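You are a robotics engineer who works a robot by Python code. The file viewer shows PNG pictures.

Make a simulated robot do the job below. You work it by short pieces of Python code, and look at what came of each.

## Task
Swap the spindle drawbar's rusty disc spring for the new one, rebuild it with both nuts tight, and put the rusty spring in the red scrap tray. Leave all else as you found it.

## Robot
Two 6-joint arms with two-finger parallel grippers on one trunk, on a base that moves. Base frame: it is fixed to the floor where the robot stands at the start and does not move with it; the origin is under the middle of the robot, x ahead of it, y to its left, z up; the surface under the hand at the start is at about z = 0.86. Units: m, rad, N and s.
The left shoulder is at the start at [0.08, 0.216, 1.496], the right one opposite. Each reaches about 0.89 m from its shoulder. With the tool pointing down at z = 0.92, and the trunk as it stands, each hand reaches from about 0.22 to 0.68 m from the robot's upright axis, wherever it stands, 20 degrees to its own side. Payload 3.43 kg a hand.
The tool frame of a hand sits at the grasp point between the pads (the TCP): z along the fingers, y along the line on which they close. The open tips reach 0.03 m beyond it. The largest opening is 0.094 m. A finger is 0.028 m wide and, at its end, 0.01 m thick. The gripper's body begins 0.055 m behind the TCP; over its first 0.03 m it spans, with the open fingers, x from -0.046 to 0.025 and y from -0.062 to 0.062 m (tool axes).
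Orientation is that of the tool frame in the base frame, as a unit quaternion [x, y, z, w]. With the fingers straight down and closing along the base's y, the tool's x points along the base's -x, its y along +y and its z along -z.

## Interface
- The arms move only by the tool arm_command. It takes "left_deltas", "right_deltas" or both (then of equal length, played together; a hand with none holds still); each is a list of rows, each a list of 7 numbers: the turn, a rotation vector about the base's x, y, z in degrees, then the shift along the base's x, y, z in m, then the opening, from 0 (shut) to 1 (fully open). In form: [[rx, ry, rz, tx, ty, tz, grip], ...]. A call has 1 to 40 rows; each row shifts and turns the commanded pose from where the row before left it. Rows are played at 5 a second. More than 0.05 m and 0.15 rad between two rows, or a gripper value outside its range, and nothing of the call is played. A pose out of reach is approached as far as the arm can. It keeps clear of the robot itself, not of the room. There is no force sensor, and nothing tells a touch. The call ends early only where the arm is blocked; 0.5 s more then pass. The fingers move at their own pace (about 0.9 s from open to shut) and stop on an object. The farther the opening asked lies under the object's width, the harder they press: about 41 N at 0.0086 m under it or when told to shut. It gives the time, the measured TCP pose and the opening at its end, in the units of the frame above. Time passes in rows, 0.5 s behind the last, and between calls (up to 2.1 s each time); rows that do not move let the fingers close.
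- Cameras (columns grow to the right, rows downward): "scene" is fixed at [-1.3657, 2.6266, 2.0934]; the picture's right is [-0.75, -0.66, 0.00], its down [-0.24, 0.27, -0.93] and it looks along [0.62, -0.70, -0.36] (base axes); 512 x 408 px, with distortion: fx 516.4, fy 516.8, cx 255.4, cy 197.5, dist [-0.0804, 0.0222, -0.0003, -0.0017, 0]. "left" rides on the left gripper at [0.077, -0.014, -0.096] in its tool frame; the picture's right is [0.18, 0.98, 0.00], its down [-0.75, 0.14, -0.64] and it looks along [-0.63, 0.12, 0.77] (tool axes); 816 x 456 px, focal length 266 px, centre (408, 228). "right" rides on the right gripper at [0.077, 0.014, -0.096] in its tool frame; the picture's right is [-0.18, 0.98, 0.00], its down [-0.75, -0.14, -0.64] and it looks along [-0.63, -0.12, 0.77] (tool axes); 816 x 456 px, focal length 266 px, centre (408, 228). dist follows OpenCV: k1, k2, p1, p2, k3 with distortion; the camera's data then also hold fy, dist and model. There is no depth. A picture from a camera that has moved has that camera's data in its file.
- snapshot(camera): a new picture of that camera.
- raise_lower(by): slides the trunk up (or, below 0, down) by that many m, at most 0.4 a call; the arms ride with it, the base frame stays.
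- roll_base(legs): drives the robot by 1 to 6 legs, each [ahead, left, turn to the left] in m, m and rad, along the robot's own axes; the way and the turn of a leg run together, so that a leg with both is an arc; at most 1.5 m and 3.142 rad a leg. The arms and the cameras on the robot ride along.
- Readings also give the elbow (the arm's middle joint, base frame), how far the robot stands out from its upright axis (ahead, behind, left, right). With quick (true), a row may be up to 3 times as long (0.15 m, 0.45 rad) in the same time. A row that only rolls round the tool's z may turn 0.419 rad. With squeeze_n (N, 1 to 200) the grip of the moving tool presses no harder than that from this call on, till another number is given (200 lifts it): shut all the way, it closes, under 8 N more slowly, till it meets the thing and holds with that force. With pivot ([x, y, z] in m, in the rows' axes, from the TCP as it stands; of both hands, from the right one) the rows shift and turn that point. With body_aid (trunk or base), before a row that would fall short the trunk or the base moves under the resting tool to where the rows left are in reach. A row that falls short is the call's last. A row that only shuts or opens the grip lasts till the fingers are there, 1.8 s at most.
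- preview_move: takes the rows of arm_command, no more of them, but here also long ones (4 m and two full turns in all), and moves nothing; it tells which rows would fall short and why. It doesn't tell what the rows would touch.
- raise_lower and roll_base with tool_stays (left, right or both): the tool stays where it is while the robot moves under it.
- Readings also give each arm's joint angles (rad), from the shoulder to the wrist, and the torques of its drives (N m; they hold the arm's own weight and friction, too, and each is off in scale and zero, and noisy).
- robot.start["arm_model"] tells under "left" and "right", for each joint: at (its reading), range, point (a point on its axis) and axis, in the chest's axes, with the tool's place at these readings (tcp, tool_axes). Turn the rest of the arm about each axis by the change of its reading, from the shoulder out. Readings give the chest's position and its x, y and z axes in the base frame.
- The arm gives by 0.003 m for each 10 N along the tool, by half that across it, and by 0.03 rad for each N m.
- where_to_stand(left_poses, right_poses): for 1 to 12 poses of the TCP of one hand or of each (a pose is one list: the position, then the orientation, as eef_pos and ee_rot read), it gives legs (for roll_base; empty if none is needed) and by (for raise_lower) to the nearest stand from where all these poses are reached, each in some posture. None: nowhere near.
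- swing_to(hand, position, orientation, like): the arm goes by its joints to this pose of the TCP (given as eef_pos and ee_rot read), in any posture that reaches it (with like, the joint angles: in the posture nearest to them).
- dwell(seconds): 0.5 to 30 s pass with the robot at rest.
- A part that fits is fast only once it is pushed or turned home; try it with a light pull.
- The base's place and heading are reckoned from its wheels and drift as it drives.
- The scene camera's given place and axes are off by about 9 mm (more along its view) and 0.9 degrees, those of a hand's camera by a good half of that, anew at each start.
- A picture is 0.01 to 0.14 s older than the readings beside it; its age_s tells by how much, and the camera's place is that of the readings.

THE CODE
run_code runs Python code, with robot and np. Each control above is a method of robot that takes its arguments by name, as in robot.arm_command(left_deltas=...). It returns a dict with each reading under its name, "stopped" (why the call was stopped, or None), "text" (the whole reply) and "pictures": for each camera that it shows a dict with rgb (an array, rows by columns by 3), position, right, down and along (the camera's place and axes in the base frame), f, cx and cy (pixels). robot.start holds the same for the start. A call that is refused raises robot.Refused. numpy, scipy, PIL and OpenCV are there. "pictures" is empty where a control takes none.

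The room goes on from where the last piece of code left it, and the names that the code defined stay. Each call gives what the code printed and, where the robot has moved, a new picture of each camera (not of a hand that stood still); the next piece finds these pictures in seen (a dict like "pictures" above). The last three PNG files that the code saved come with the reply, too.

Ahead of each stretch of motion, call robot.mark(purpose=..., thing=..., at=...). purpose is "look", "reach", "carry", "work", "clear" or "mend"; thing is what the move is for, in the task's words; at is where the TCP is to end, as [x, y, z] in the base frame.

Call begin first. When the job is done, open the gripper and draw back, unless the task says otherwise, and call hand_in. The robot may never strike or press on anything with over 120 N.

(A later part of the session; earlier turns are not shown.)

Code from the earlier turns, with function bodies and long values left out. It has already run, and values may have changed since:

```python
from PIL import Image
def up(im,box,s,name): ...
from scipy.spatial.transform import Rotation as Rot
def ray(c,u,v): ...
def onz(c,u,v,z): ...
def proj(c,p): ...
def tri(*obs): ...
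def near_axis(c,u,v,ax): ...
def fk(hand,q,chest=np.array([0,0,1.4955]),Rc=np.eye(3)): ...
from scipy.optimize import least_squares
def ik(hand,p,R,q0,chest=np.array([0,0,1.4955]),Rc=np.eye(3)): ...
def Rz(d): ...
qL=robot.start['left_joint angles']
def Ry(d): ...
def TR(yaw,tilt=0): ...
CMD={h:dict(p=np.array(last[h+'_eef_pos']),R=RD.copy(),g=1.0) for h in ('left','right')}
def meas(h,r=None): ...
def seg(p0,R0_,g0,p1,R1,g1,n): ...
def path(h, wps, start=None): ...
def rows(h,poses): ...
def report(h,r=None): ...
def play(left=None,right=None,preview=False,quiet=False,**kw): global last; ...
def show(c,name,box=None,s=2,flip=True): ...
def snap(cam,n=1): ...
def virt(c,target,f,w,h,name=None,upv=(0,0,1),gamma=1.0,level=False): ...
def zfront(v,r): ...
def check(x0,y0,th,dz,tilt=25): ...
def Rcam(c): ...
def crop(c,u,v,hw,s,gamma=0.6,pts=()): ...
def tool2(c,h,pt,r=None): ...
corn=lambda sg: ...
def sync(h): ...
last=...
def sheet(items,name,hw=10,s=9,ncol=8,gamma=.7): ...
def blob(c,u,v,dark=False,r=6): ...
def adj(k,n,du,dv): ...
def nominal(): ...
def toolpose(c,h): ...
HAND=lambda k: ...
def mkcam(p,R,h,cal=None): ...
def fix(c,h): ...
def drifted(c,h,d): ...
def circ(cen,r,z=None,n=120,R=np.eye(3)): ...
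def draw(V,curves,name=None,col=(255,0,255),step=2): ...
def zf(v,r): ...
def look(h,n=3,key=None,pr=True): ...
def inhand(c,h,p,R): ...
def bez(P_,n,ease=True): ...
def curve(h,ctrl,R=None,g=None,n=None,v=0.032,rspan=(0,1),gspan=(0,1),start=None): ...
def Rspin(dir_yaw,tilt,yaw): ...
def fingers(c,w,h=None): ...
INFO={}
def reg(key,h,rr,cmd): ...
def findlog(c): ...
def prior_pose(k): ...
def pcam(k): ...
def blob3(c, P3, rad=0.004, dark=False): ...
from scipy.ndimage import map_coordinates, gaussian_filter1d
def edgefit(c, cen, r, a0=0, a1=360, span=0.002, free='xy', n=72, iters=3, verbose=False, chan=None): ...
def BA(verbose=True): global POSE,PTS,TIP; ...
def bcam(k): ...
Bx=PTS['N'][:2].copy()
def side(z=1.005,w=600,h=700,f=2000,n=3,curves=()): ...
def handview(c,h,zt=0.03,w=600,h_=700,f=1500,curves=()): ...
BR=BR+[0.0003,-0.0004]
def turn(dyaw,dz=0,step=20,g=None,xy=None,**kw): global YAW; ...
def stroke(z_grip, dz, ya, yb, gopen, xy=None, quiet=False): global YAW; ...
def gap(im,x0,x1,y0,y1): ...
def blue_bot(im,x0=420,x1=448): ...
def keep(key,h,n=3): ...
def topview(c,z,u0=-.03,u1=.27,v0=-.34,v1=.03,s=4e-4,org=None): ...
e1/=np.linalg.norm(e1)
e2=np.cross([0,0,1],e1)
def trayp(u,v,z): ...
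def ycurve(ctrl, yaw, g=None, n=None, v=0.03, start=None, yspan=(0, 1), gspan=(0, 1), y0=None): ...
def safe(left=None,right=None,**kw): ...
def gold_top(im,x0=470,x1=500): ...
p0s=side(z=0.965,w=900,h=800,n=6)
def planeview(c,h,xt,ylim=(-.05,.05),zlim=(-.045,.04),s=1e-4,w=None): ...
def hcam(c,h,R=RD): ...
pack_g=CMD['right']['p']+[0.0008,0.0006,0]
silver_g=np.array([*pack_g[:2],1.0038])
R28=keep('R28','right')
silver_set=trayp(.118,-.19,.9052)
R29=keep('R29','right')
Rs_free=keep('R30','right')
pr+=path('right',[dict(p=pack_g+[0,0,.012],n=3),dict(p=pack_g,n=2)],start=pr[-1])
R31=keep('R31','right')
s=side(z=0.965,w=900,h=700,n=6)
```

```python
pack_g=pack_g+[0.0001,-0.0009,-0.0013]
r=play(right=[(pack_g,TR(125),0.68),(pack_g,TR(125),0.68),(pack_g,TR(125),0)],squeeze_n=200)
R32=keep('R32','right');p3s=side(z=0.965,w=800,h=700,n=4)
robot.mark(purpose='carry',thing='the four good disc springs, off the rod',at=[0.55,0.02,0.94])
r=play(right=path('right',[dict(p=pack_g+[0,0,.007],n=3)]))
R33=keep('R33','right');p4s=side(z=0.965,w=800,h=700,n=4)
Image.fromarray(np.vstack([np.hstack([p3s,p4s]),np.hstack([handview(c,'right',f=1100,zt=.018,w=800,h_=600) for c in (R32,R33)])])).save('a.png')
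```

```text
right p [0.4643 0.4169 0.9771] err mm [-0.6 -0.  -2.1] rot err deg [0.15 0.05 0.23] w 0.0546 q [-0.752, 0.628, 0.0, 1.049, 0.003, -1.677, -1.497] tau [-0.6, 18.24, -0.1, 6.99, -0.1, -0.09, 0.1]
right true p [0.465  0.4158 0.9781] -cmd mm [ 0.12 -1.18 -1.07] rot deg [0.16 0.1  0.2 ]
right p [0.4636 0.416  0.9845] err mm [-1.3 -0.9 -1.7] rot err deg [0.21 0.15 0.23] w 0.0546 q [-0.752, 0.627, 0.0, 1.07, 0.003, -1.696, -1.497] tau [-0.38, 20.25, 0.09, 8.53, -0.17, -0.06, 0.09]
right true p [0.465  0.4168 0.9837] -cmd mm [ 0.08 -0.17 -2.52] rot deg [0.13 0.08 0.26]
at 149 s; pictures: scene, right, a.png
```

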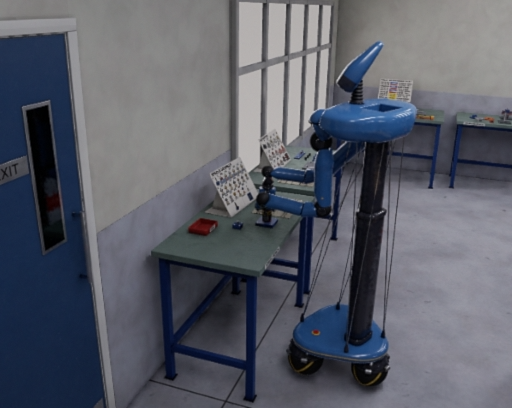

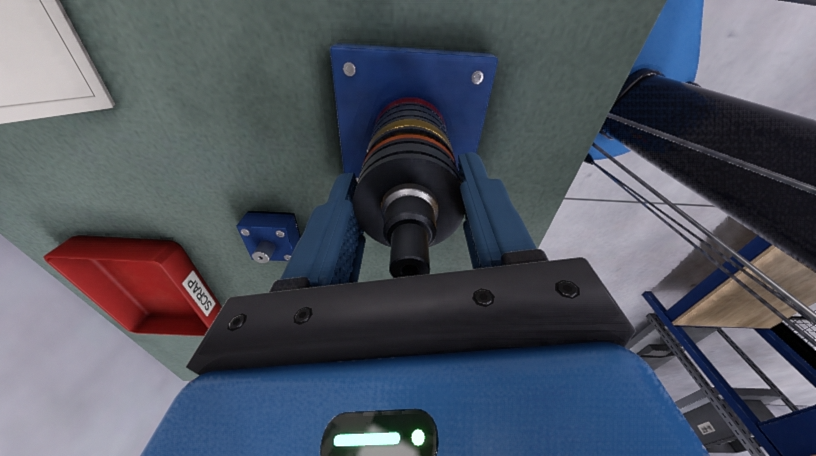

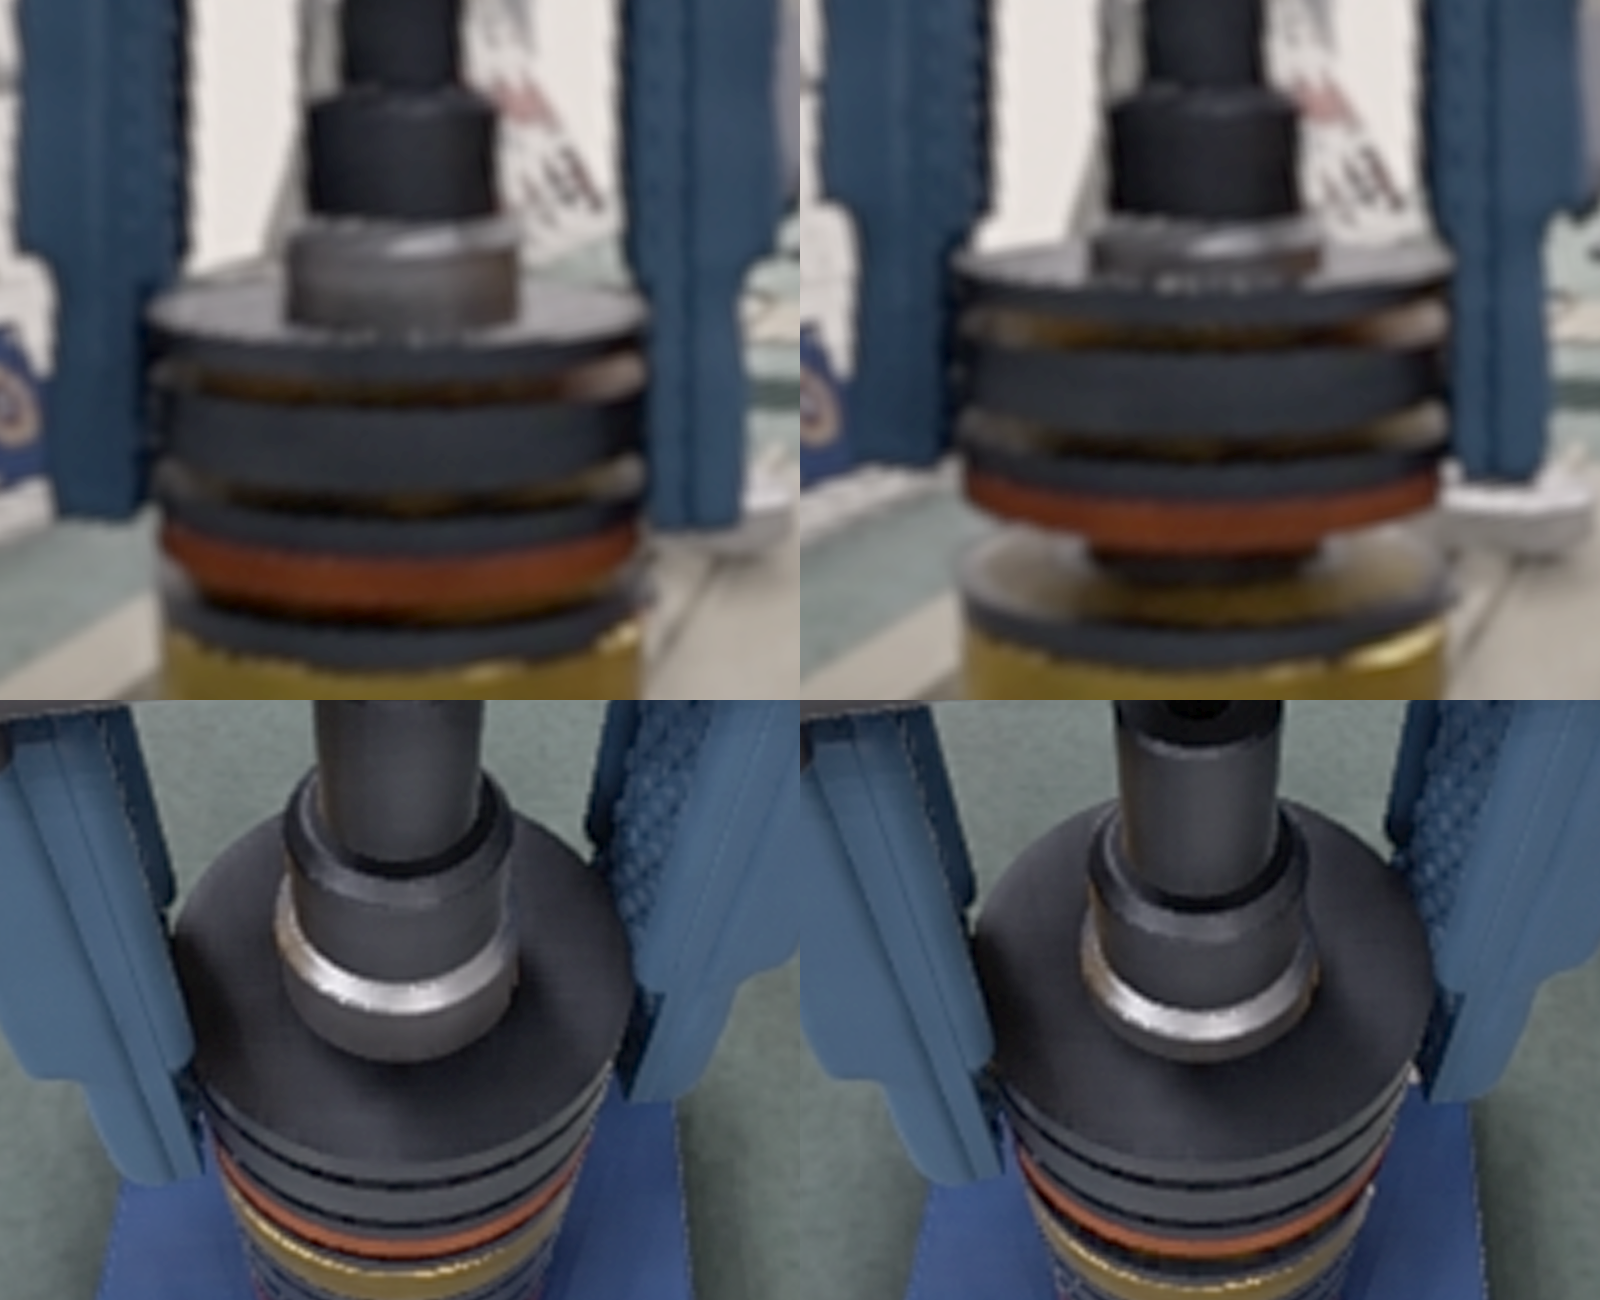

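```python
robot.mark(purpose='mend',thing='the four good disc springs: grip 2 mm higher',at=list(map(float,pack_g+[0,0,.002])))
pr=path('right',[dict(p=pack_g+[0,0,.0005],n=2)])
pr+=[(pack_g+[0,0,.0005],TR(125),0.66),(pack_g+[0,0,.0022],TR(125),0.66)]
r=play(right=pr)
p5s=side(z=0.965,w=800,h=700,n=4)
def step_y(im,x0,x1,y0,y1):
    a=im[y0:y1,x0:x1].astype(float).mean((1,2));g=np.abs(gaussian_filter1d(a,4,order=1));return y0+np.argmax(g)
Image.fromarray(np.hstack([p3s,p5s])).save('a.png')
```

```text
right p [0.4634 0.4168 0.9797] err mm [-1.5 -0.1 -1.7] rot err deg [0.15 0.05 0.23] w 0.0615 q [-0.752, 0.627, 0.0, 1.061, 0.003, -1.686, -1.497] tau [-0.27, 18.55, 0.04, 7.09, -0.06, -0.21, 0.1]
at 150 s; pictures: scene, right, a.png
```

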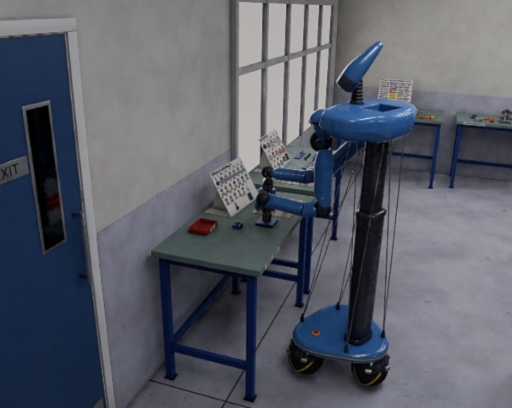

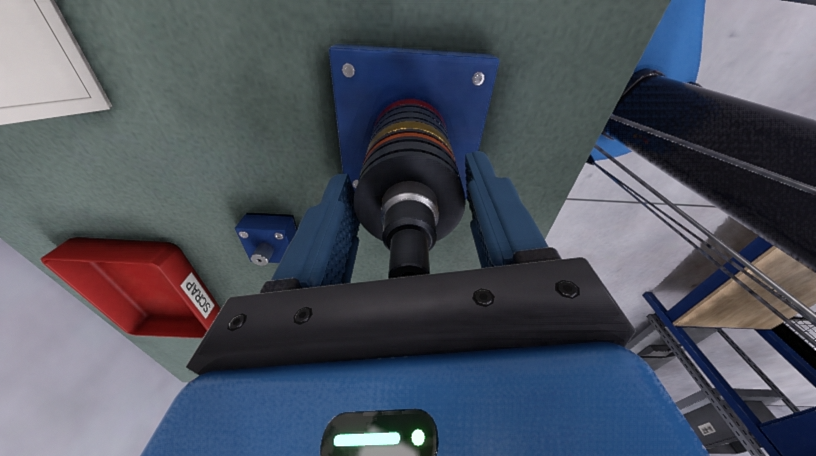

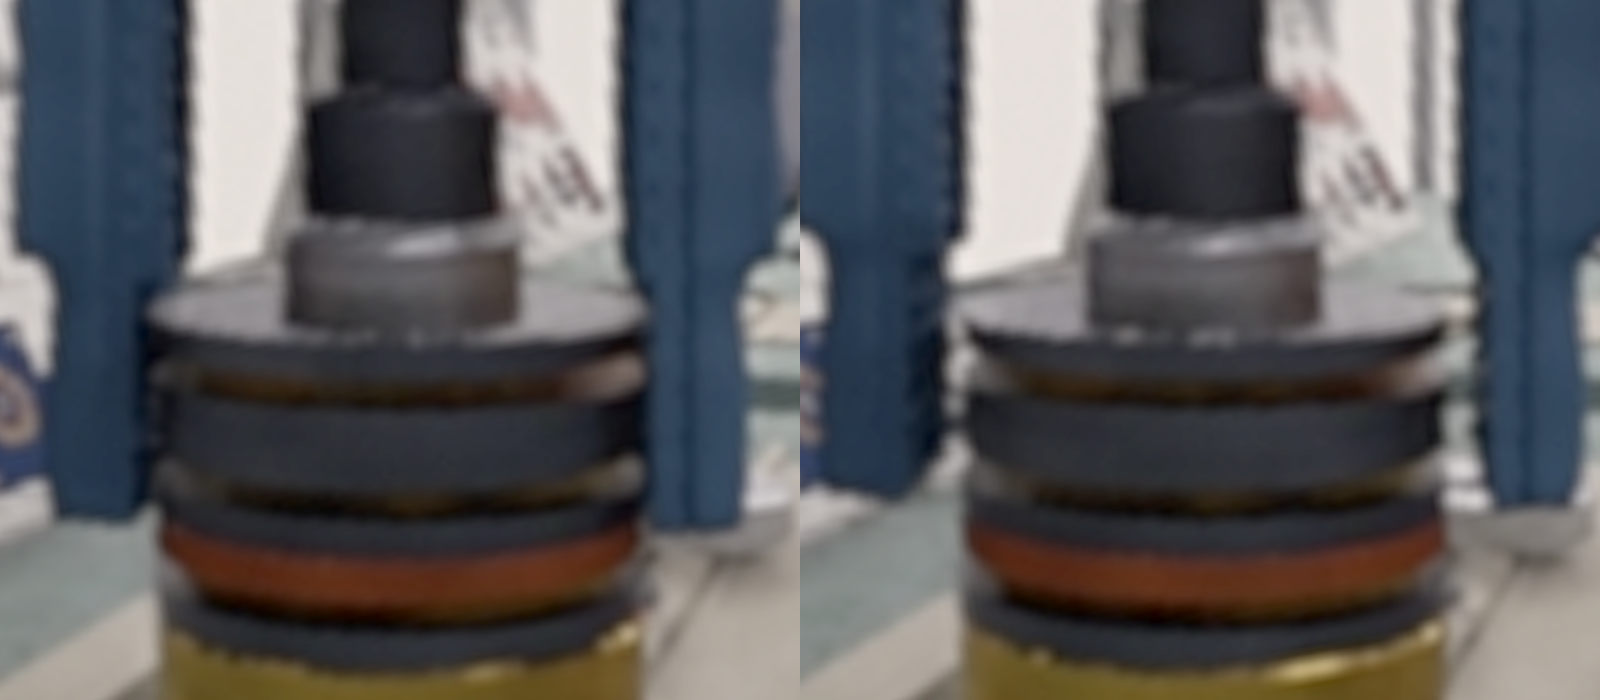

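```python
pack_g=pack_g+[0,0,.0019]
r=play(right=[(pack_g,TR(125),0)])
R34=keep('R34','right');p6s=side(z=0.965,w=800,h=700,n=4)
robot.mark(purpose='carry',thing='the four good disc springs, off the rod',at=[0.55,0.02,0.94])
r=play(right=path('right',[dict(p=pack_g+[0,0,.008],n=2)]))
R35=keep('R35','right');p7s=side(z=0.965,w=800,h=700,n=4)
Image.fromarray(np.vstack([np.hstack([p6s,p7s]),np.hstack([handview(c,'right',f=1100,zt=.018,w=800,h_=600) for c in (R34,R35)])])).save('a.png')
```

```text
right p [0.4635 0.4169 0.9792] err mm [-1.4 -0.  -1.9] rot err deg [0.21 0.15 0.23] w 0.0542 q [-0.752, 0.628, 0.0, 1.056, 0.003, -1.686, -1.499] tau [-0.33, 20.09, 0.07, 7.72, -0.13, 0.01, 0.14]
right true p [0.4664 0.4165 0.9812] -cmd mm [ 1.45 -0.43  0.09] rot deg [0.2  0.14 0.21]
right p [0.4639 0.4158 0.9877] err mm [-1.  -1.1 -1.4] rot err deg [0.21 0.15 0.23] w 0.0542 q [-0.752, 0.627, 0.0, 1.082, 0.003, -1.709, -1.497] tau [-0.53, 19.63, -0.12, 7.87, -0.17, -0.17, 0.15]
right true p [0.4656 0.417  0.9877] -cmd mm [ 0.73  0.03 -1.4 ] rot deg [0.15 0.08 0.15]
at 152 s; pictures: scene, right, a.png
```

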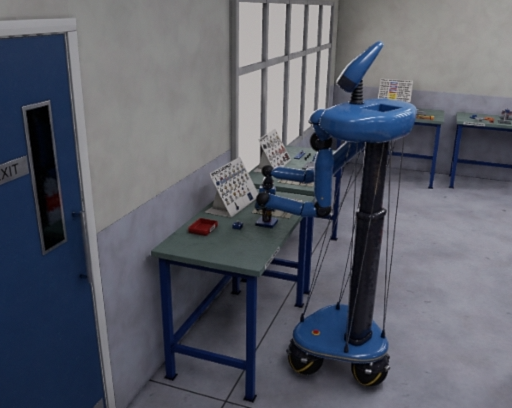

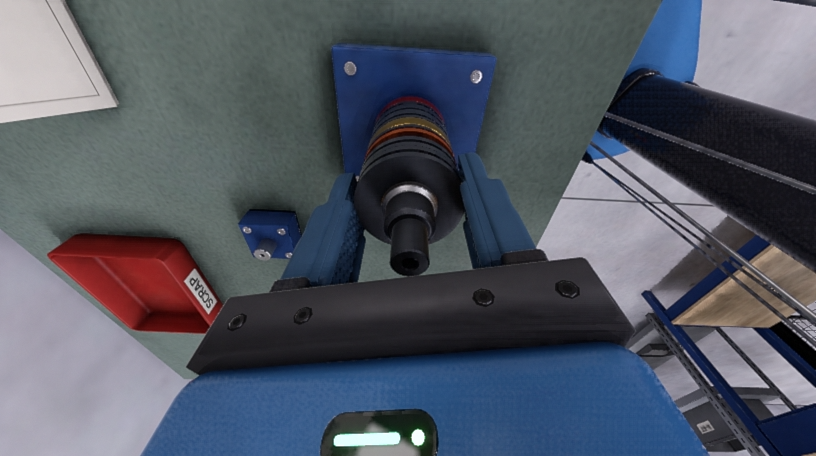

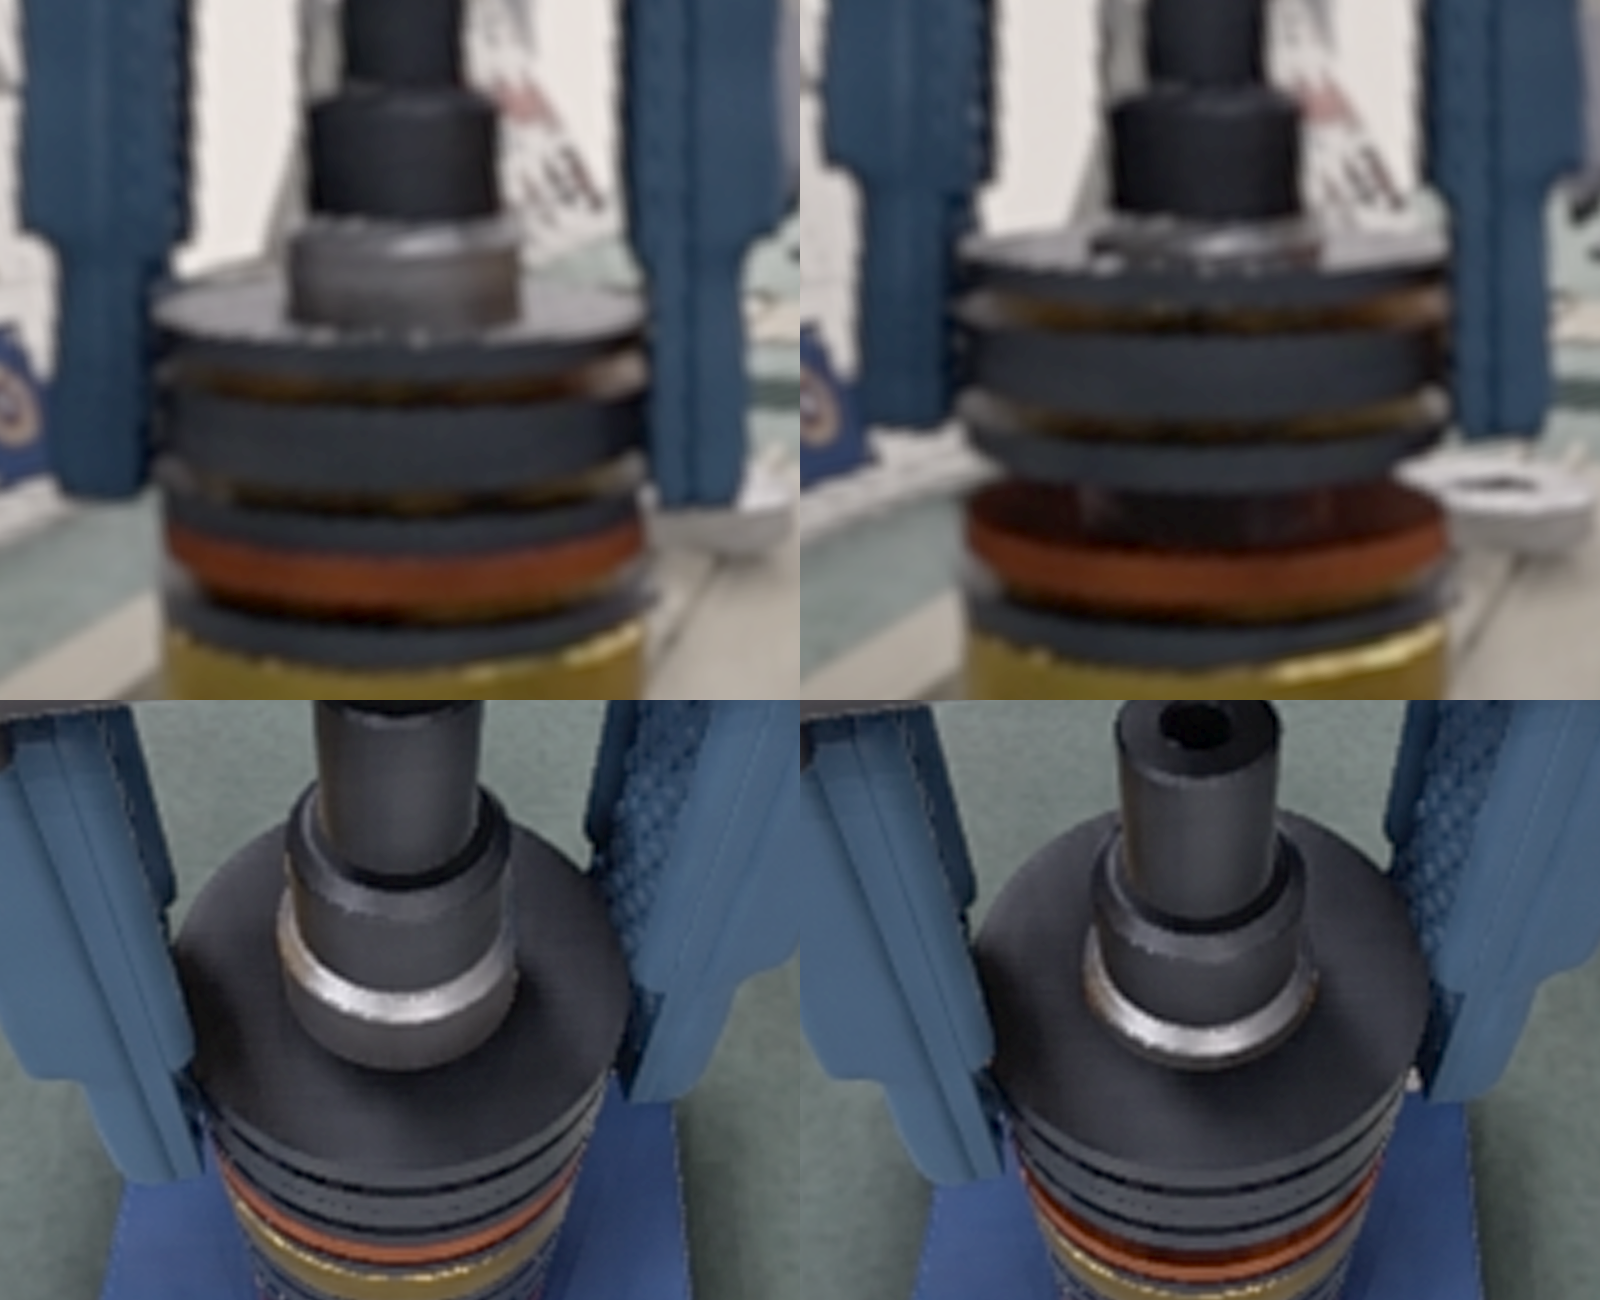

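```python
r=play(right=path('right',[dict(p=pack_g+[0,0,.040],n=4),dict(p=[*pack_g[:2],1.058],n=3)]))
R36=keep('R36','right');p8s=side(z=0.995,w=800,h=1100,n=4)
Image.fromarray(np.hstack([p8s,np.vstack([handview(c,'right',f=1100,zt=.018,w=700,h_=550) for c in (R35,R36)])])).save('a.png')
# pose of the new spring from the right camera's earlier views
def fit_ring(cams,cen,nrm,radii,iters=4,span=.003,fixr=True,verbose=True,dz=None):
    cen=np.array(cen,float);nrm=np.array(nrm,float);radii=list(radii)
    def frame(n):
        a=np.cross(n,[0,1,0]);a/=np.linalg.norm(a);return a,np.cross(n,a)
    for it in range(iters):
        nrm/=np.linalg.norm(nrm);a,b=frame(nrm);data=[]
        for c in cams:
            d=c['position']-cen;b0=np.arctan2(d@b,d@a);im=c['rgb'].astype(float)
            for ir,(r_,rng) in enumerate(zip(radii,[(100,260),(-70,70)])):
                t=b0+np.radians(np.linspace(*rng,36));E=lambda t,a=a,b=b:np.cos(t)[:,None]*a+np.sin(t)[:,None]*b
                uv=proj(c,cen+r_*E(t));tg=proj(c,cen+r_*E(t+.01))-uv;nr=np.c_[tg[:,1],-tg[:,0]];nr/=np.linalg.norm(nr,axis=1)[:,None]
                sp=max(2.,span/(1+it)*c['f']/(-d@c['along']));s=np.arange(-sp,sp+.01,.1);pts=[];W=[]
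                for i in range(len(t)):
                    q=uv[i]+s[:,None]*nr[i];pr_=map_coordinates(im.sum(-1),[q[:,1],q[:,0]],order=1,mode='nearest')
                    g=np.abs(gaussian_filter1d(pr_,5,order=1,mode='nearest'));j=np.argmax(g);pts.append(q[j]);W.append(min(g[j],4)/4*(2<j<len(s)-3)*(1<q[j][1]<454)*(1<q[j][0]<814))
                data.append((c,ir,t,np.array(pts),nr,np.array(W)))
        def un(x):
            Rr=Rot.from_rotvec(x[3]*a*30+x[4]*b*30).as_matrix();return cen+x[:3],Rr,[radii[0]+(0 if fixr else x[5]),radii[1]+x[6]]
        def f(x):
            c2,Rr,rs=un(x);o=[]
            for c,ir,t,pts,nr,W in data:
                o.append(W*((proj(c,c2+rs[ir]*(np.cos(t)[:,None]*(Rr@a)+np.sin(t)[:,None]*(Rr@b)))-pts)*nr).sum(1))
            return np.r_[np.concatenate(o),x[5]*100]
        so=least_squares(f,np.zeros(7),loss='cauchy',f_scale=.5,x_scale=1e-3);cen,Rr,radii=un(so.x);nrm=Rr@nrm
    if verbose: print('ring',cen,'uv',round((cen-PTS['t1'])@e1,4),round((cen-PTS['t1'])@e2,4),'tilt u,v',np.degrees(np.arcsin([nrm@e1,nrm@e2])).round(2),np.round(radii,4),'res',np.median(np.abs(so.fun)).round(2))
    return cen,nrm,radii
n0=np.array([0,0,1.])+.25*e1
for ks in (['R23'],['R24'],['R16'],['R17'],['R14'],['R18'],['R21'],['R23','R24','R16','R17','R14','R18','R21']):
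    print(ks,end=' ');NS=fit_ring([pcam(k) for k in ks],trayp(.131,-.074,.8765),n0,[.0275,.014])
def ringpts(cen,nrm,r_):
    a=np.cross(nrm,[0,1,0]);a/=np.linalg.norm(a);return circ(cen,r_,R=np.array([a,np.cross(nrm,a),nrm]).T)
Image.fromarray(np.hstack([draw(virt(pcam(k),NS[0],1400,530,530,gamma=.6),[ringpts(NS[0],NS[1],r_) for r_ in NS[2]],step=3) for k in ('R23','R16','R14')])).save('b.png')
```

```text
right p [0.4633 0.4163 1.0581] err mm [-1.6 -0.6  0.1] rot err deg [0.21 0.15 0.23] w 0.0542 q [-0.752, 0.654, 0.0, 1.253, 0.003, -1.908, -1.497] tau [-0.34, 19.63, 0.18, 7.94, -0.02, -0.22, 0.11]
right true p [0.4647 0.4162 1.0578] -cmd mm [-0.27 -0.71 -0.23] rot deg [0.1  0.13 0.23]
['R23'] ring [0.5669 0.2233 0.8888] uv 0.1224 -0.086 tilt u,v [12.56  2.57] [0.0275 0.0084] res 0.18
['R24'] ring [0.5671 0.224  0.8885] uv 0.1229 -0.0854 tilt u,v [12.99  2.76] [0.0275 0.0088] res 0.19
['R16'] ring [0.5669 0.23   0.8801] uv 0.1249 -0.0797 tilt u,v [15.11  0.5 ] [0.0275 0.0118] res 0.19
['R17'] ring [0.5691 0.2304 0.8796] uv 0.1271 -0.0801 tilt u,v [16.28 -0.06] [0.0275 0.0136] res 0.12
['R14'] ring [0.5697 0.2369 0.8808] uv 0.1301 -0.0743 tilt u,v [17.42  0.52] [0.0275 0.0142] res 0.09
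['R18'] ring [0.5728 0.241  0.8815] uv 0.1345 -0.0716 tilt u,v [17.91  1.11] [0.0275 0.0139] res 0.14
['R21'] ring [0.5768 0.2244 0.8658] uv 0.1321 -0.0885 tilt u,v [16.17  0.83] [0.0275 0.0169] res 0.16
['R23', 'R24', 'R16', 'R17', 'R14', 'R18', 'R21'] ring [0.5743 0.2336 0.8753] uv 0.1331 -0.079 tilt u,v [18.15  0.17] [0.0275 0.0152] res 0.32
at 154 s; pictures: scene, right, a.png, b.png
```

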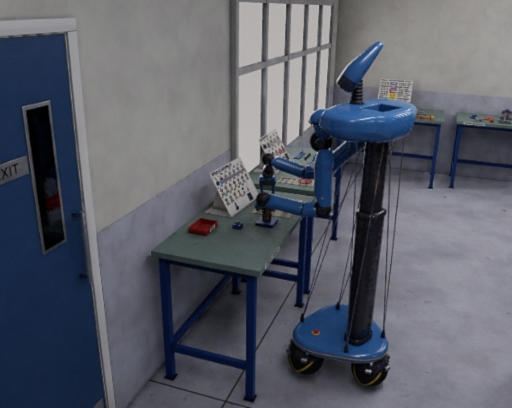

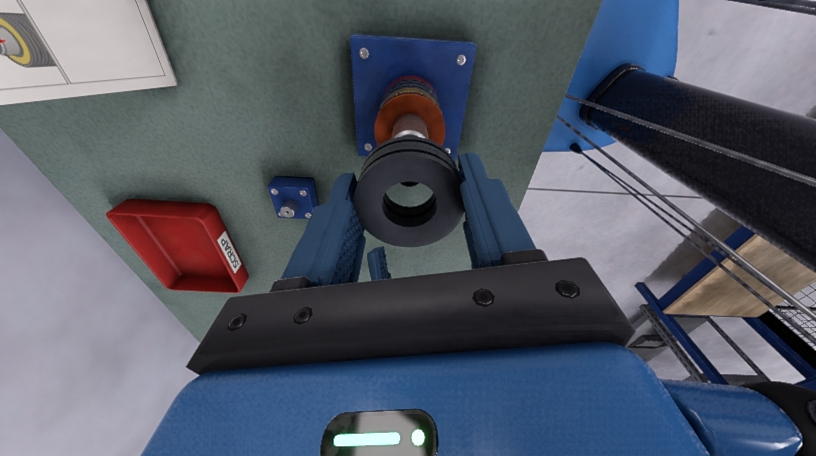

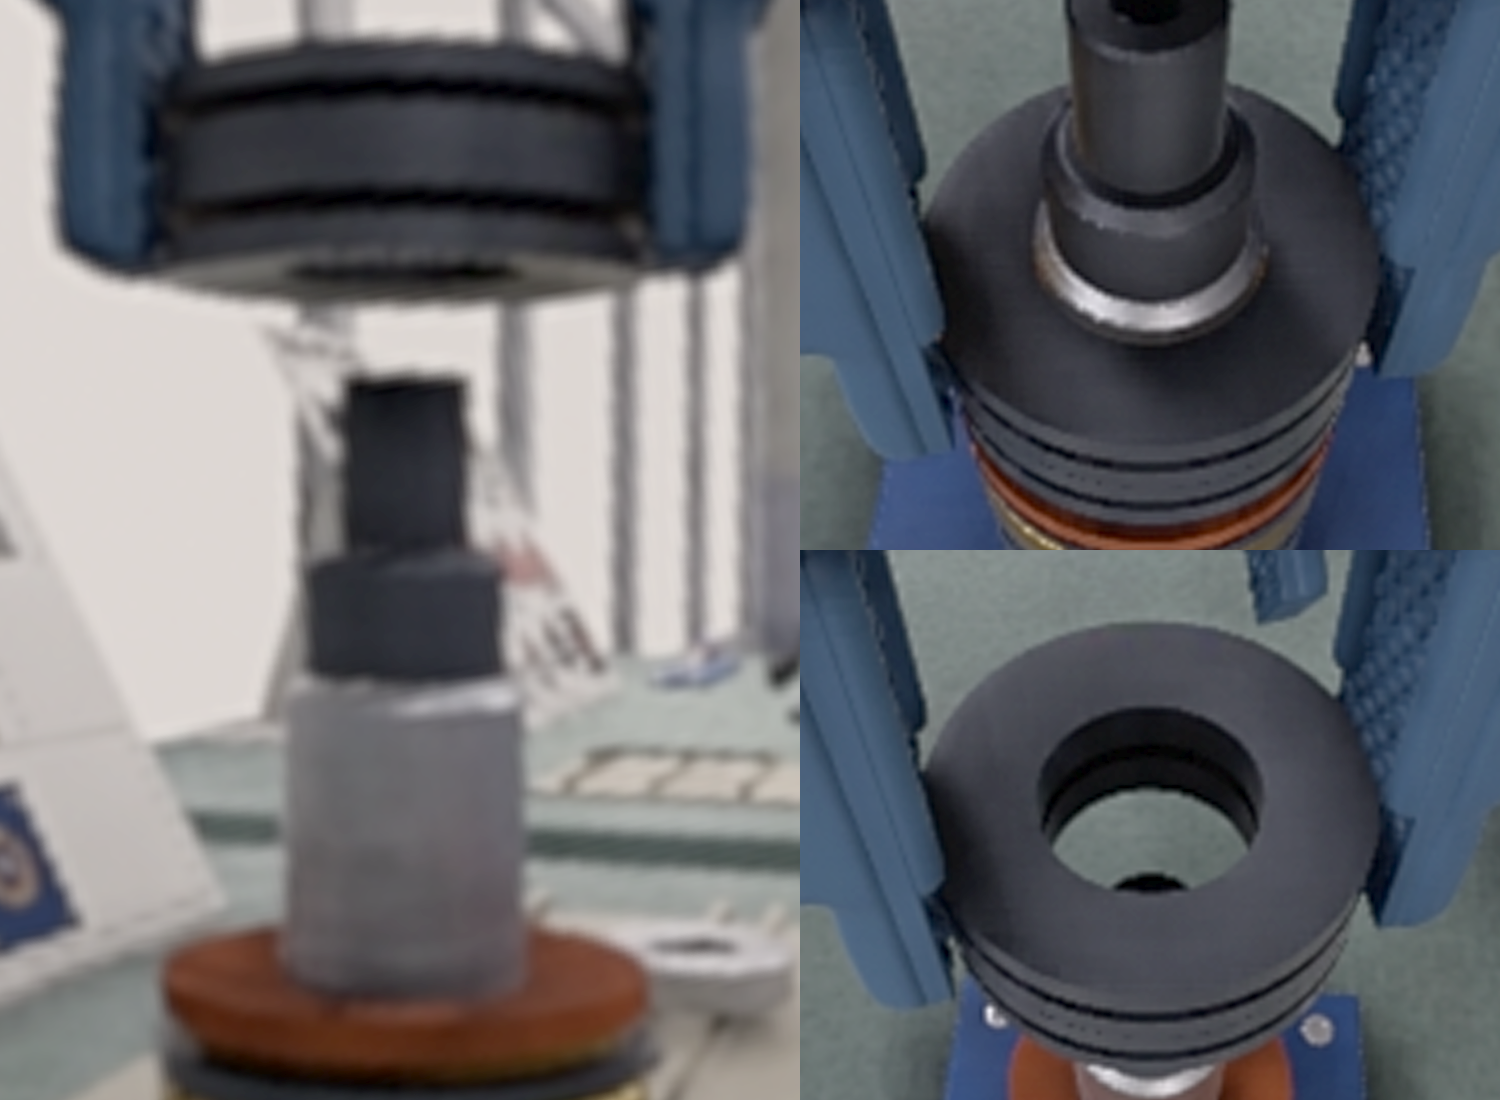

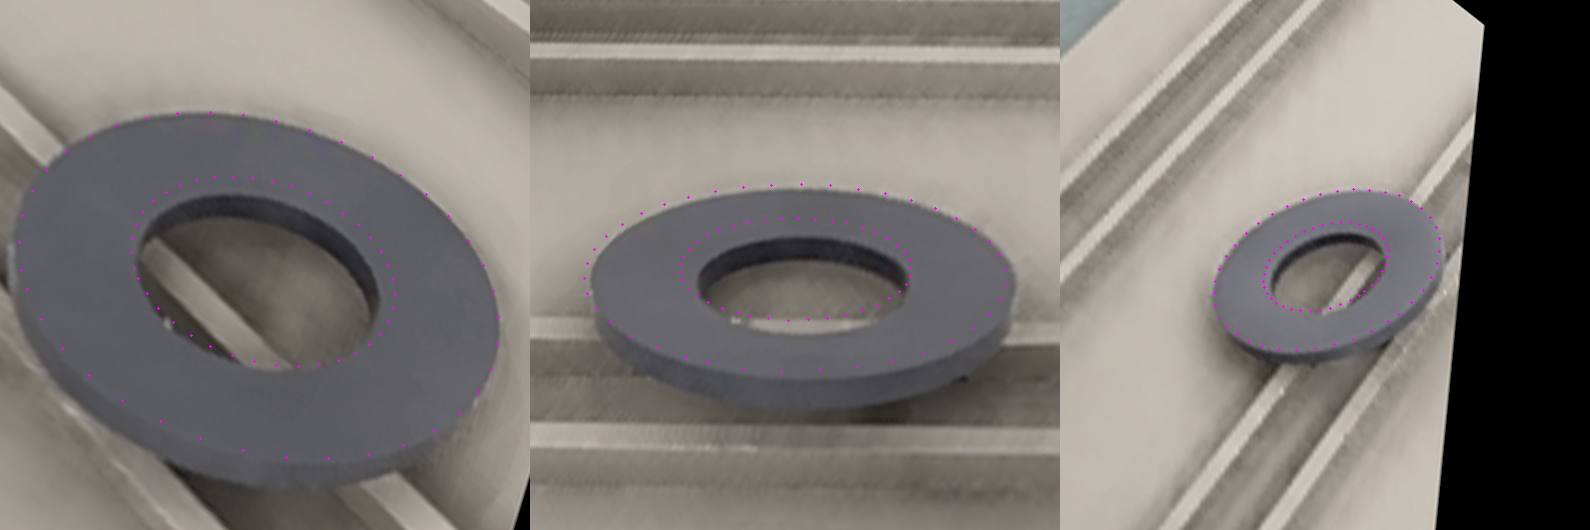

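```python
pack_ref=dict(p=CMD['right']['p'].copy(),img=R36,side=p8s)
def fit_ring(cams,cen,nrm,ro=.0275,ri=.0138,th=.0042,iters=5,span=.003,verbose=True,viewsig=None,arcs=None,fixn=False,chan=(1,1,1),gcap=4):
    cen=np.array(cen,float);nrm=np.array(nrm,float);off=np.zeros((len(cams),3))
    arcs=arcs or [(ro,0,(105,255)),(ro,-th,(-65,65)),(ri,0,(-70,70)),(ri,-th,(135,225))]
    for it in range(iters):
        nrm/=np.linalg.norm(nrm);a=np.cross(nrm,[0,1,0]);a/=np.linalg.norm(a);b=np.cross(nrm,a);data=[]
        for ic,c in enumerate(cams):
            ce=cen+off[ic];d=c['position']-ce;b0=np.arctan2(d@b,d@a);im=c['rgb'].astype(float)@np.array(chan,float)
            for r_,h_,rng in arcs:
                t=b0+np.radians(np.linspace(*rng,max(8,int((rng[1]-rng[0])/5))));E=lambda t:np.cos(t)[:,None]*a+np.sin(t)[:,None]*b
                uv=proj(c,ce+h_*nrm+r_*E(t));tg=proj(c,ce+h_*nrm+r_*E(t+.01))-uv;nr=np.c_[tg[:,1],-tg[:,0]];nr/=np.linalg.norm(nr,axis=1)[:,None]
                sp=max(2.,span/(1+it)*c['f']/(-d@c['along']));s=np.arange(-sp,sp+.01,.1);pts=[];W=[]
                for i in range(len(t)):
                    q=uv[i]+s[:,None]*nr[i];pr_=map_coordinates(im,[q[:,1],q[:,0]],order=1,mode='nearest')
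                    g=np.abs(gaussian_filter1d(pr_,5,order=1,mode='nearest'));j=np.argmax(g);pts.append(q[j]);W.append(min(g[j],gcap)/gcap*(2<j<len(s)-3)*(1<q[j][1]<454)*(1<q[j][0]<814))
                data.append((ic,r_,h_,t,np.array(pts),nr,np.array(W)))
        def un(x): return cen+x[:3],Rot.from_rotvec(x[3]*a*30+x[4]*b*30).as_matrix(),off+x[5:].reshape(-1,3)
        def f(x):
            c2,Rr,of=un(x);o=[]
            for ic,r_,h_,t,pts,nr,W in data:
                o.append(W*((proj(cams[ic],c2+of[ic]+h_*(Rr@nrm)+r_*(np.cos(t)[:,None]*(Rr@a)+np.sin(t)[:,None]*(Rr@b)))-pts)*nr).sum(1))
            return np.r_[np.concatenate(o),of.ravel()/(viewsig or 1e-6)*.5,x[3:5]*(1e6 if fixn else 0)]
        so=least_squares(f,np.zeros(5+off.size),loss='soft_l1',f_scale=.4,x_scale=1e-3);cen,Rr,off=un(so.x);nrm=Rr@nrm
    if verbose: print('ring',cen,'uv',round((cen-PTS['t1'])@e1,4),round((cen-PTS['t1'])@e2,4),'tilt u,v',np.degrees(np.arcsin([nrm@e1,nrm@e2])).round(2),'res',np.median(np.abs(so.fun)).round(2))
    return cen,nrm,off
n0=np.array([0,0,1.])+.3*e1
for ks in (['R23'],['R24'],['R16'],['R17'],['R14'],['R18'],['R23','R24','R16','R17','R14','R18']):
    print(ks,end=' ');NS=fit_ring([pcam(k) for k in ks],trayp(.132,-.078,.8755),n0,viewsig=.001 if len(ks)>1 else None)
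print(np.round(NS[2]*1e3,1))
Image.fromarray(np.hstack([draw(virt(pcam(k),NS[0],1400,530,530,gamma=.6),[ringpts(NS[0]+NS[2][i],NS[1],r_) for r_ in (.0275,.0138)],step=3) for i,k in ((0,'R23'),(2,'R16'),(4,'R14'))])).save('b.png')
ch=np.array(last['chest position']);Rc=np.array(last['chest axes']).T;print(ch)
RS=TR(21.4,17)
for p,R in [([.455,.414,.973],RS),([.455,.414,1.053],RS),([.51,.33,1.05],RS),([.573,.234,.902],TR(21.4,0)),([.573,.234,.95],TR(21.4,0)),([.655,.715,.897],TR(21.4,32)),([.655,.715,.95],TR(21.4,25))]:
    q,e=ik('left',np.array(p),R,qL,ch,Rc);print(p,np.round(q,2),round(e*1e3,1))
```

```text
['R23'] ring [0.5735 0.2323 0.8772] uv 0.1319 -0.0799 tilt u,v [18.24  0.59] res 0.28
['R24'] ring [0.5729 0.2323 0.8776] uv 0.1314 -0.0797 tilt u,v [17.06  0.87] res 0.32
['R16'] ring [0.5684 0.23   0.8797] uv 0.1263 -0.0803 tilt u,v [16.95 -0.36] res 0.22
['R17'] ring [0.5683 0.23   0.8805] uv 0.1262 -0.0802 tilt u,v [16.93 -0.31] res 0.2
['R14'] ring [0.5775 0.2301 0.8707] uv 0.1348 -0.0835 tilt u,v [15.66 -1.37] res 0.53
['R18'] ring [0.5767 0.219  0.8613] uv 0.13 -0.0936 tilt u,v [15.79  7.17] res 0.46
['R23', 'R24', 'R16', 'R17', 'R14', 'R18'] ring [0.5732 0.2318 0.8768] uv 0.1314 -0.0803 tilt u,v [16.89 -0.04] res 0.4
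[[ 0.5  1.4 -1.1]
 [-0.2  0.1  0.8]
 [-4.4 -1.5  2.4]
 [-4.6 -1.6  3.4]
 [ 2.4 -0.1 -4. ]
 [ 1.   1.5 -1.1]]
[-0.036   0.2802  1.4574]
[0.455, 0.414, 0.973] [-0.21  0.02  0.    1.9  -0.18 -1.68  0.61] 0.0
[0.455, 0.414, 1.053] [-0.21  0.1   0.    2.07 -0.19 -1.93  0.56] 0.0
[0.51, 0.33, 1.05] [-0.36  0.3   0.    1.79 -0.22 -1.87  0.71] 0.0
[0.573, 0.234, 0.902] [-0.4   0.76  0.    0.57 -0.   -1.33  0.83] 0.0
[0.573, 0.234, 0.95] [-0.4   0.69  0.    0.85 -0.   -1.54  0.83] 0.0
[0.655, 0.715, 0.897] [ 0.42  0.57  0.    0.8  -0.01 -0.81  0.02] 0.0
[0.655, 0.715, 0.95] [ 0.42  0.6   0.    0.95 -0.01 -1.11  0.02] 0.0
at 154 s; pictures: b.png
```

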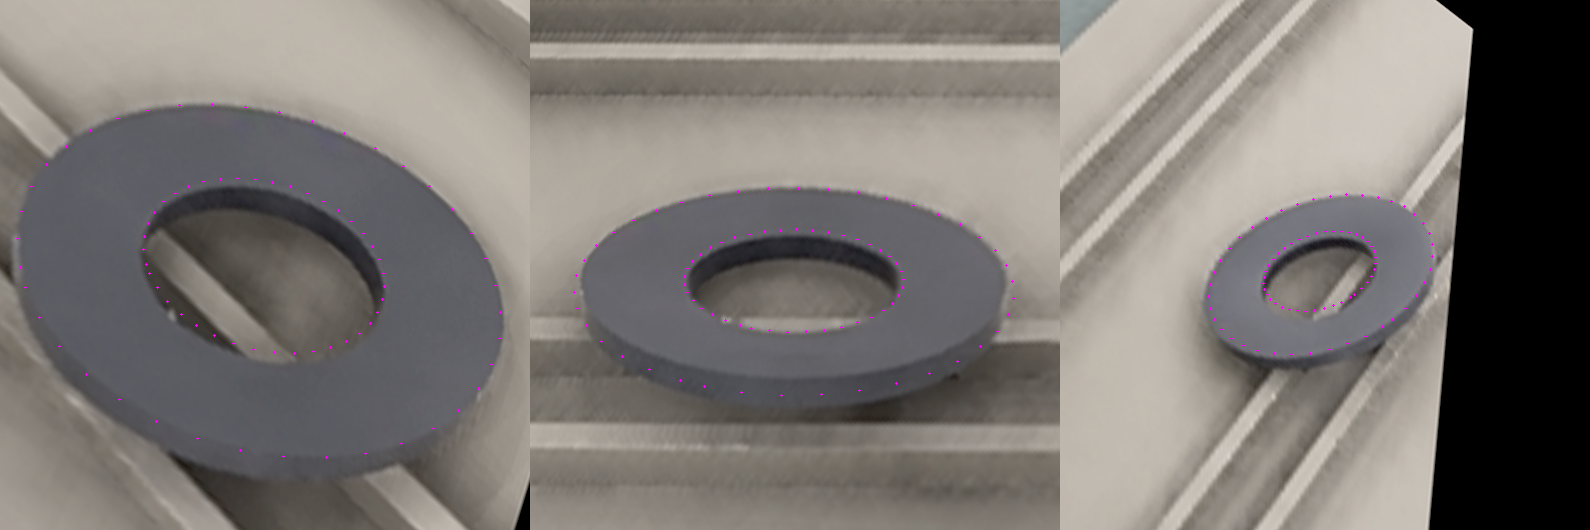

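```python
park=trayp(.078,-.275,.925);print(park)
pr=ycurve([[0.50,0.32,1.066],[park[0],park[1],1.02],park],125,v=0.024)
rusty_g=np.array([*Bx,0.9447])-RS[:,2]*0.03;print(rusty_g)
N=11;pl=[(CMD['left']['p'],CMD['left']['R'],CMD['left']['g'])]*5
for k in range(1,N+1):
    u=k/N;u=.45*u+.55*(3*u*u-2*u**3);yaw=-55+76.4*k/N;tl=55-38*k/N;d=0.11+(np.linalg.norm(rusty_g[:2]-Bx)-0.11)*u
    pl.append((np.array([Bx[0]-d*np.cos(np.radians(yaw)),Bx[1]-d*np.sin(np.radians(yaw)),1.005-0.013*u]),TR(yaw,tl),0.85-0.12*u))
pl+=path('left',[dict(p=rusty_g+[0,0,.005],n=1),dict(p=rusty_g,n=2)],start=pl[-1])
print(len(pr),len(pl),max(np.linalg.norm(x[:3]) for x in rows('left',pl)))
robot.mark(purpose='reach',thing='rusty disc spring (the good ones are held aside)',at=list(map(float,rusty_g)))
r=safe(pl,pr)
L20=keep('L20','left',5);R37=look('right')
c=pcam('L20');Vv=virt(c,[*Bx,.948],1500,900,900,gamma=.7)
a=draw(Vv,[circ(Bx,.0275,.948),circ(Bx,.0275,.9436),circ(Bx,.0135,.948),circ(Bx,.0135,.979)]+fingers(c,r['left_width']),step=3)
Image.fromarray(np.hstack([a,np.vstack([handview(c_,'right',f=1000,zt=.018,w=600,h_=450) for c_ in (R36,R37)])])).save('a.png')
```

```text
[0.5946 0.031  0.925 ]
[0.4561 0.4141 0.9734]
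19 19 7.7561978503724545
left p [0.4574 0.415  0.972 ] err mm [ 1.3  0.9 -1.4] rot err deg [ 0.27  0.2  -0.03] w 0.0684 q [-0.215, 0.024, 0.0, 1.892, -0.185, -1.679, 0.611] tau [-1.26, 13.83, 0.56, 5.94, -0.14, 0.09, -0.02]
right p [0.5939 0.0301 0.9257] err mm [-0.7 -0.9  0.7] rot err deg [0.21 0.15 0.23] w 0.0542 q [-0.014, 0.663, 0.0, 0.82, 0.002, -1.485, -2.238] tau [-0.46, 19.96, 0.05, 7.95, -0.03, -0.06, 0.09]
left true p [0.4572 0.4145 0.9731] -cmd mm [ 1.14  0.38 -0.26] rot deg [ 0.36  0.11 -0.01]
right true p [0.5936 0.0323 0.9251] -cmd mm [-0.92  1.28  0.12] rot deg [0.17 0.23 0.12]
at 159 s; pictures: scene, right, left, a.png
```

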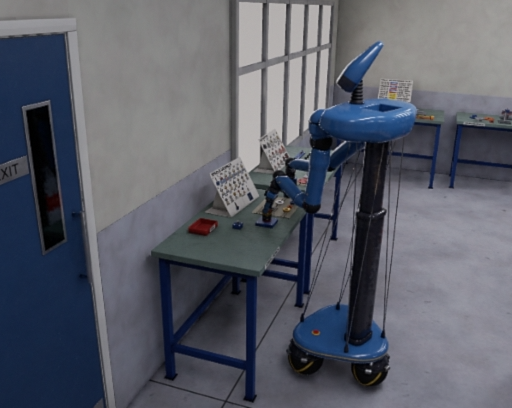

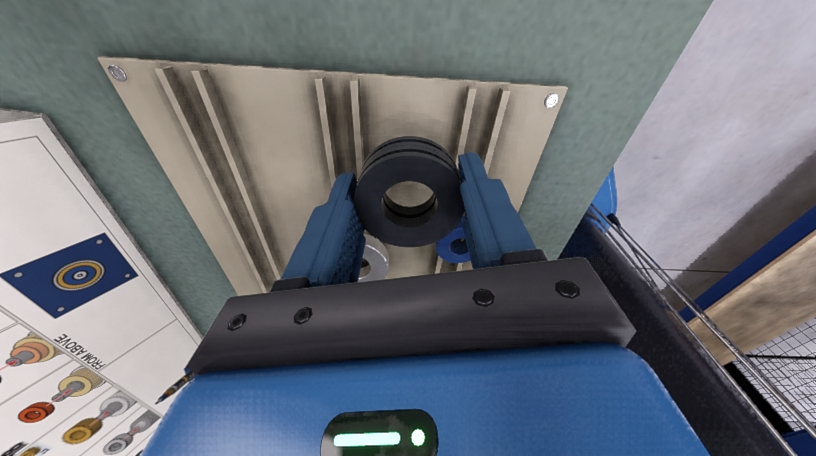

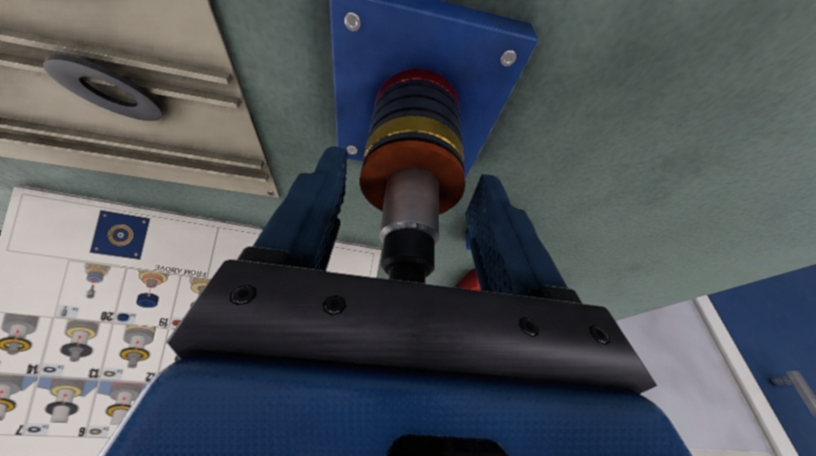

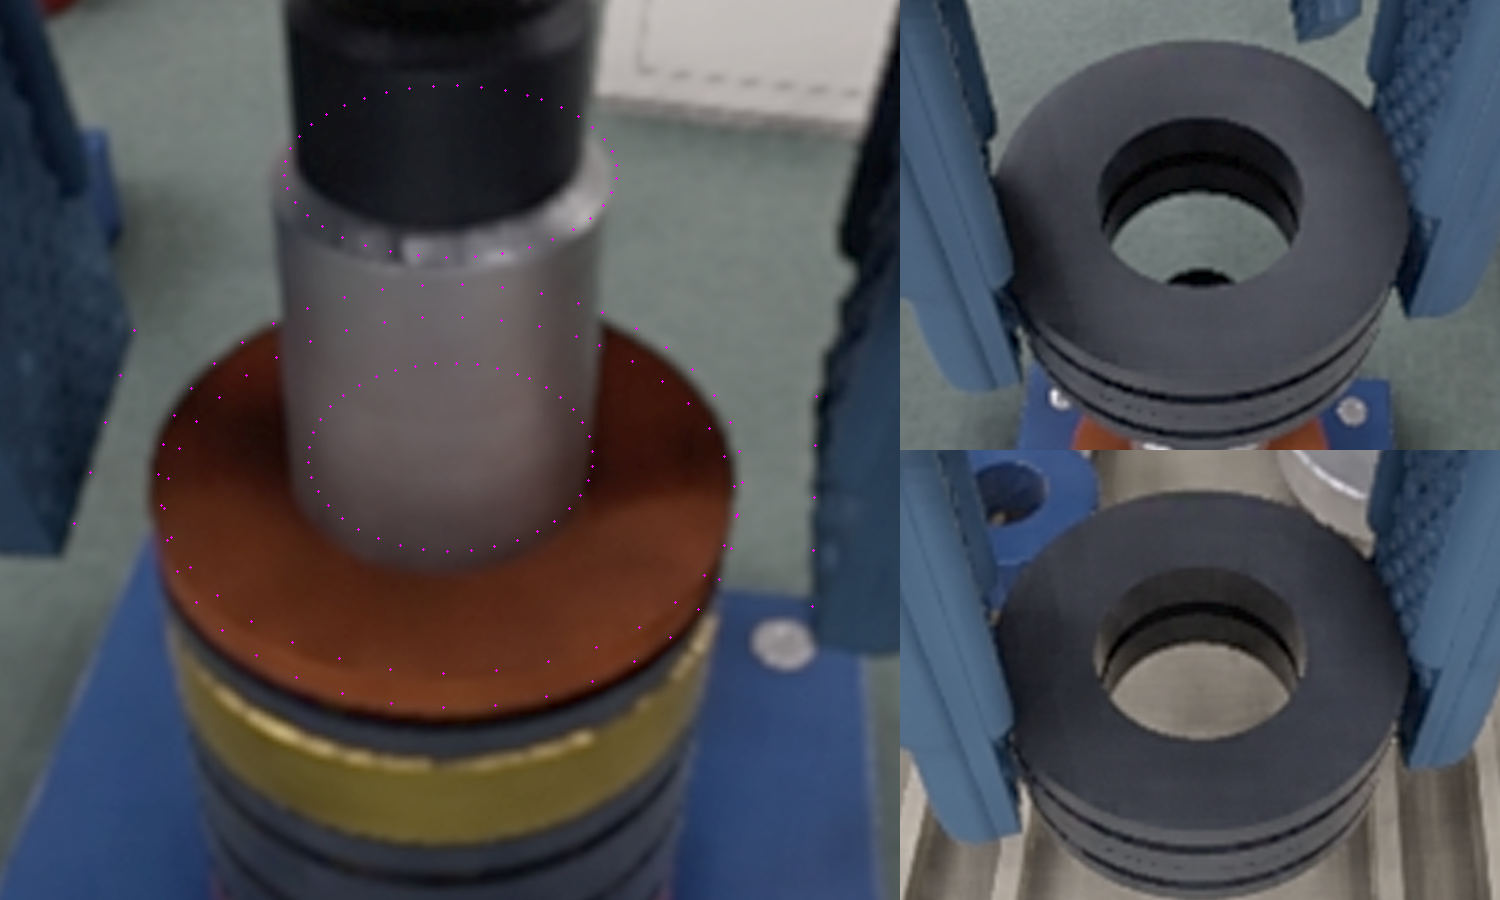

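```python
def pnp(k,names,extra=(),sig=1.2e-3,rsig=4e-3,pr=True,sheetname=None):
    p0,R0_,_=prior_pose(k);h=HAND(k);c=pcam(k)
    ob=[(PTS[n],np.array(blob3(c,PTS[n],.0042))) for n in names]+[(np.array(a),np.array(b)) for a,b in extra]
    if sheetname: sheet([(str(i),c,o[1]) for i,o in enumerate(ob)],sheetname,hw=14,s=7,ncol=len(ob))
    def f(x):
        cc=mkcam(p0+x[:3],Rot.from_rotvec(x[3:]).as_matrix()@R0_,h)
        return np.r_[np.concatenate([(proj(cc,a)-b)/.3 for a,b in ob]),x[:3]/sig,x[3:]/rsig]
    s=least_squares(f,np.zeros(6),x_scale=1e-3);POSE[k]=(p0+s.x[:3],Rot.from_rotvec(s.x[3:]).as_matrix()@R0_)
    if pr:
        cm=INFO[k][1];print(k,'pose',POSE[k][0],'-cmd',np.round((POSE[k][0]-cm[0])*1e3,2),np.round(Rot.from_matrix(POSE[k][1]@cm[1].T).as_rotvec(degrees=True),2),'res',np.round(s.fun[:-6]*.3,1))
    return bcam(k)
c=pnp('L20',['A','B','D'],sheetname='b.png')
print('tip centre',c['tp']+c['tR'][:,2]*.03,Bx)
edgefit(c,[*Bx,.9436],.0275,-70,70,free='yz',chan=(1,-.5,-.5),verbose=True)
a=draw(virt(c,[*Bx,.948],1500,900,900,gamma=.7),[circ(Bx,.0275,.948),circ(Bx,.0275,.9436),circ(Bx,.0135,.948),circ(Bx,.0135,.979)]+fingers(c,r['left_width']),'a.png',step=3)
```

```text
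L20 pose [0.4574 0.4135 0.973 ] -cmd [ 1.36 -0.57 -0.43] [ 0.32  0.06 -0.07] res [ 0. -0. -0.  0. -0.  0.]
tip centre [0.4656 0.4169 0.9443] [0.4642 0.4173]
edgefit [0.4642 0.417  0.9429] 0.0275 med res 0.16
at 159 s; pictures: b.png, a.png
```

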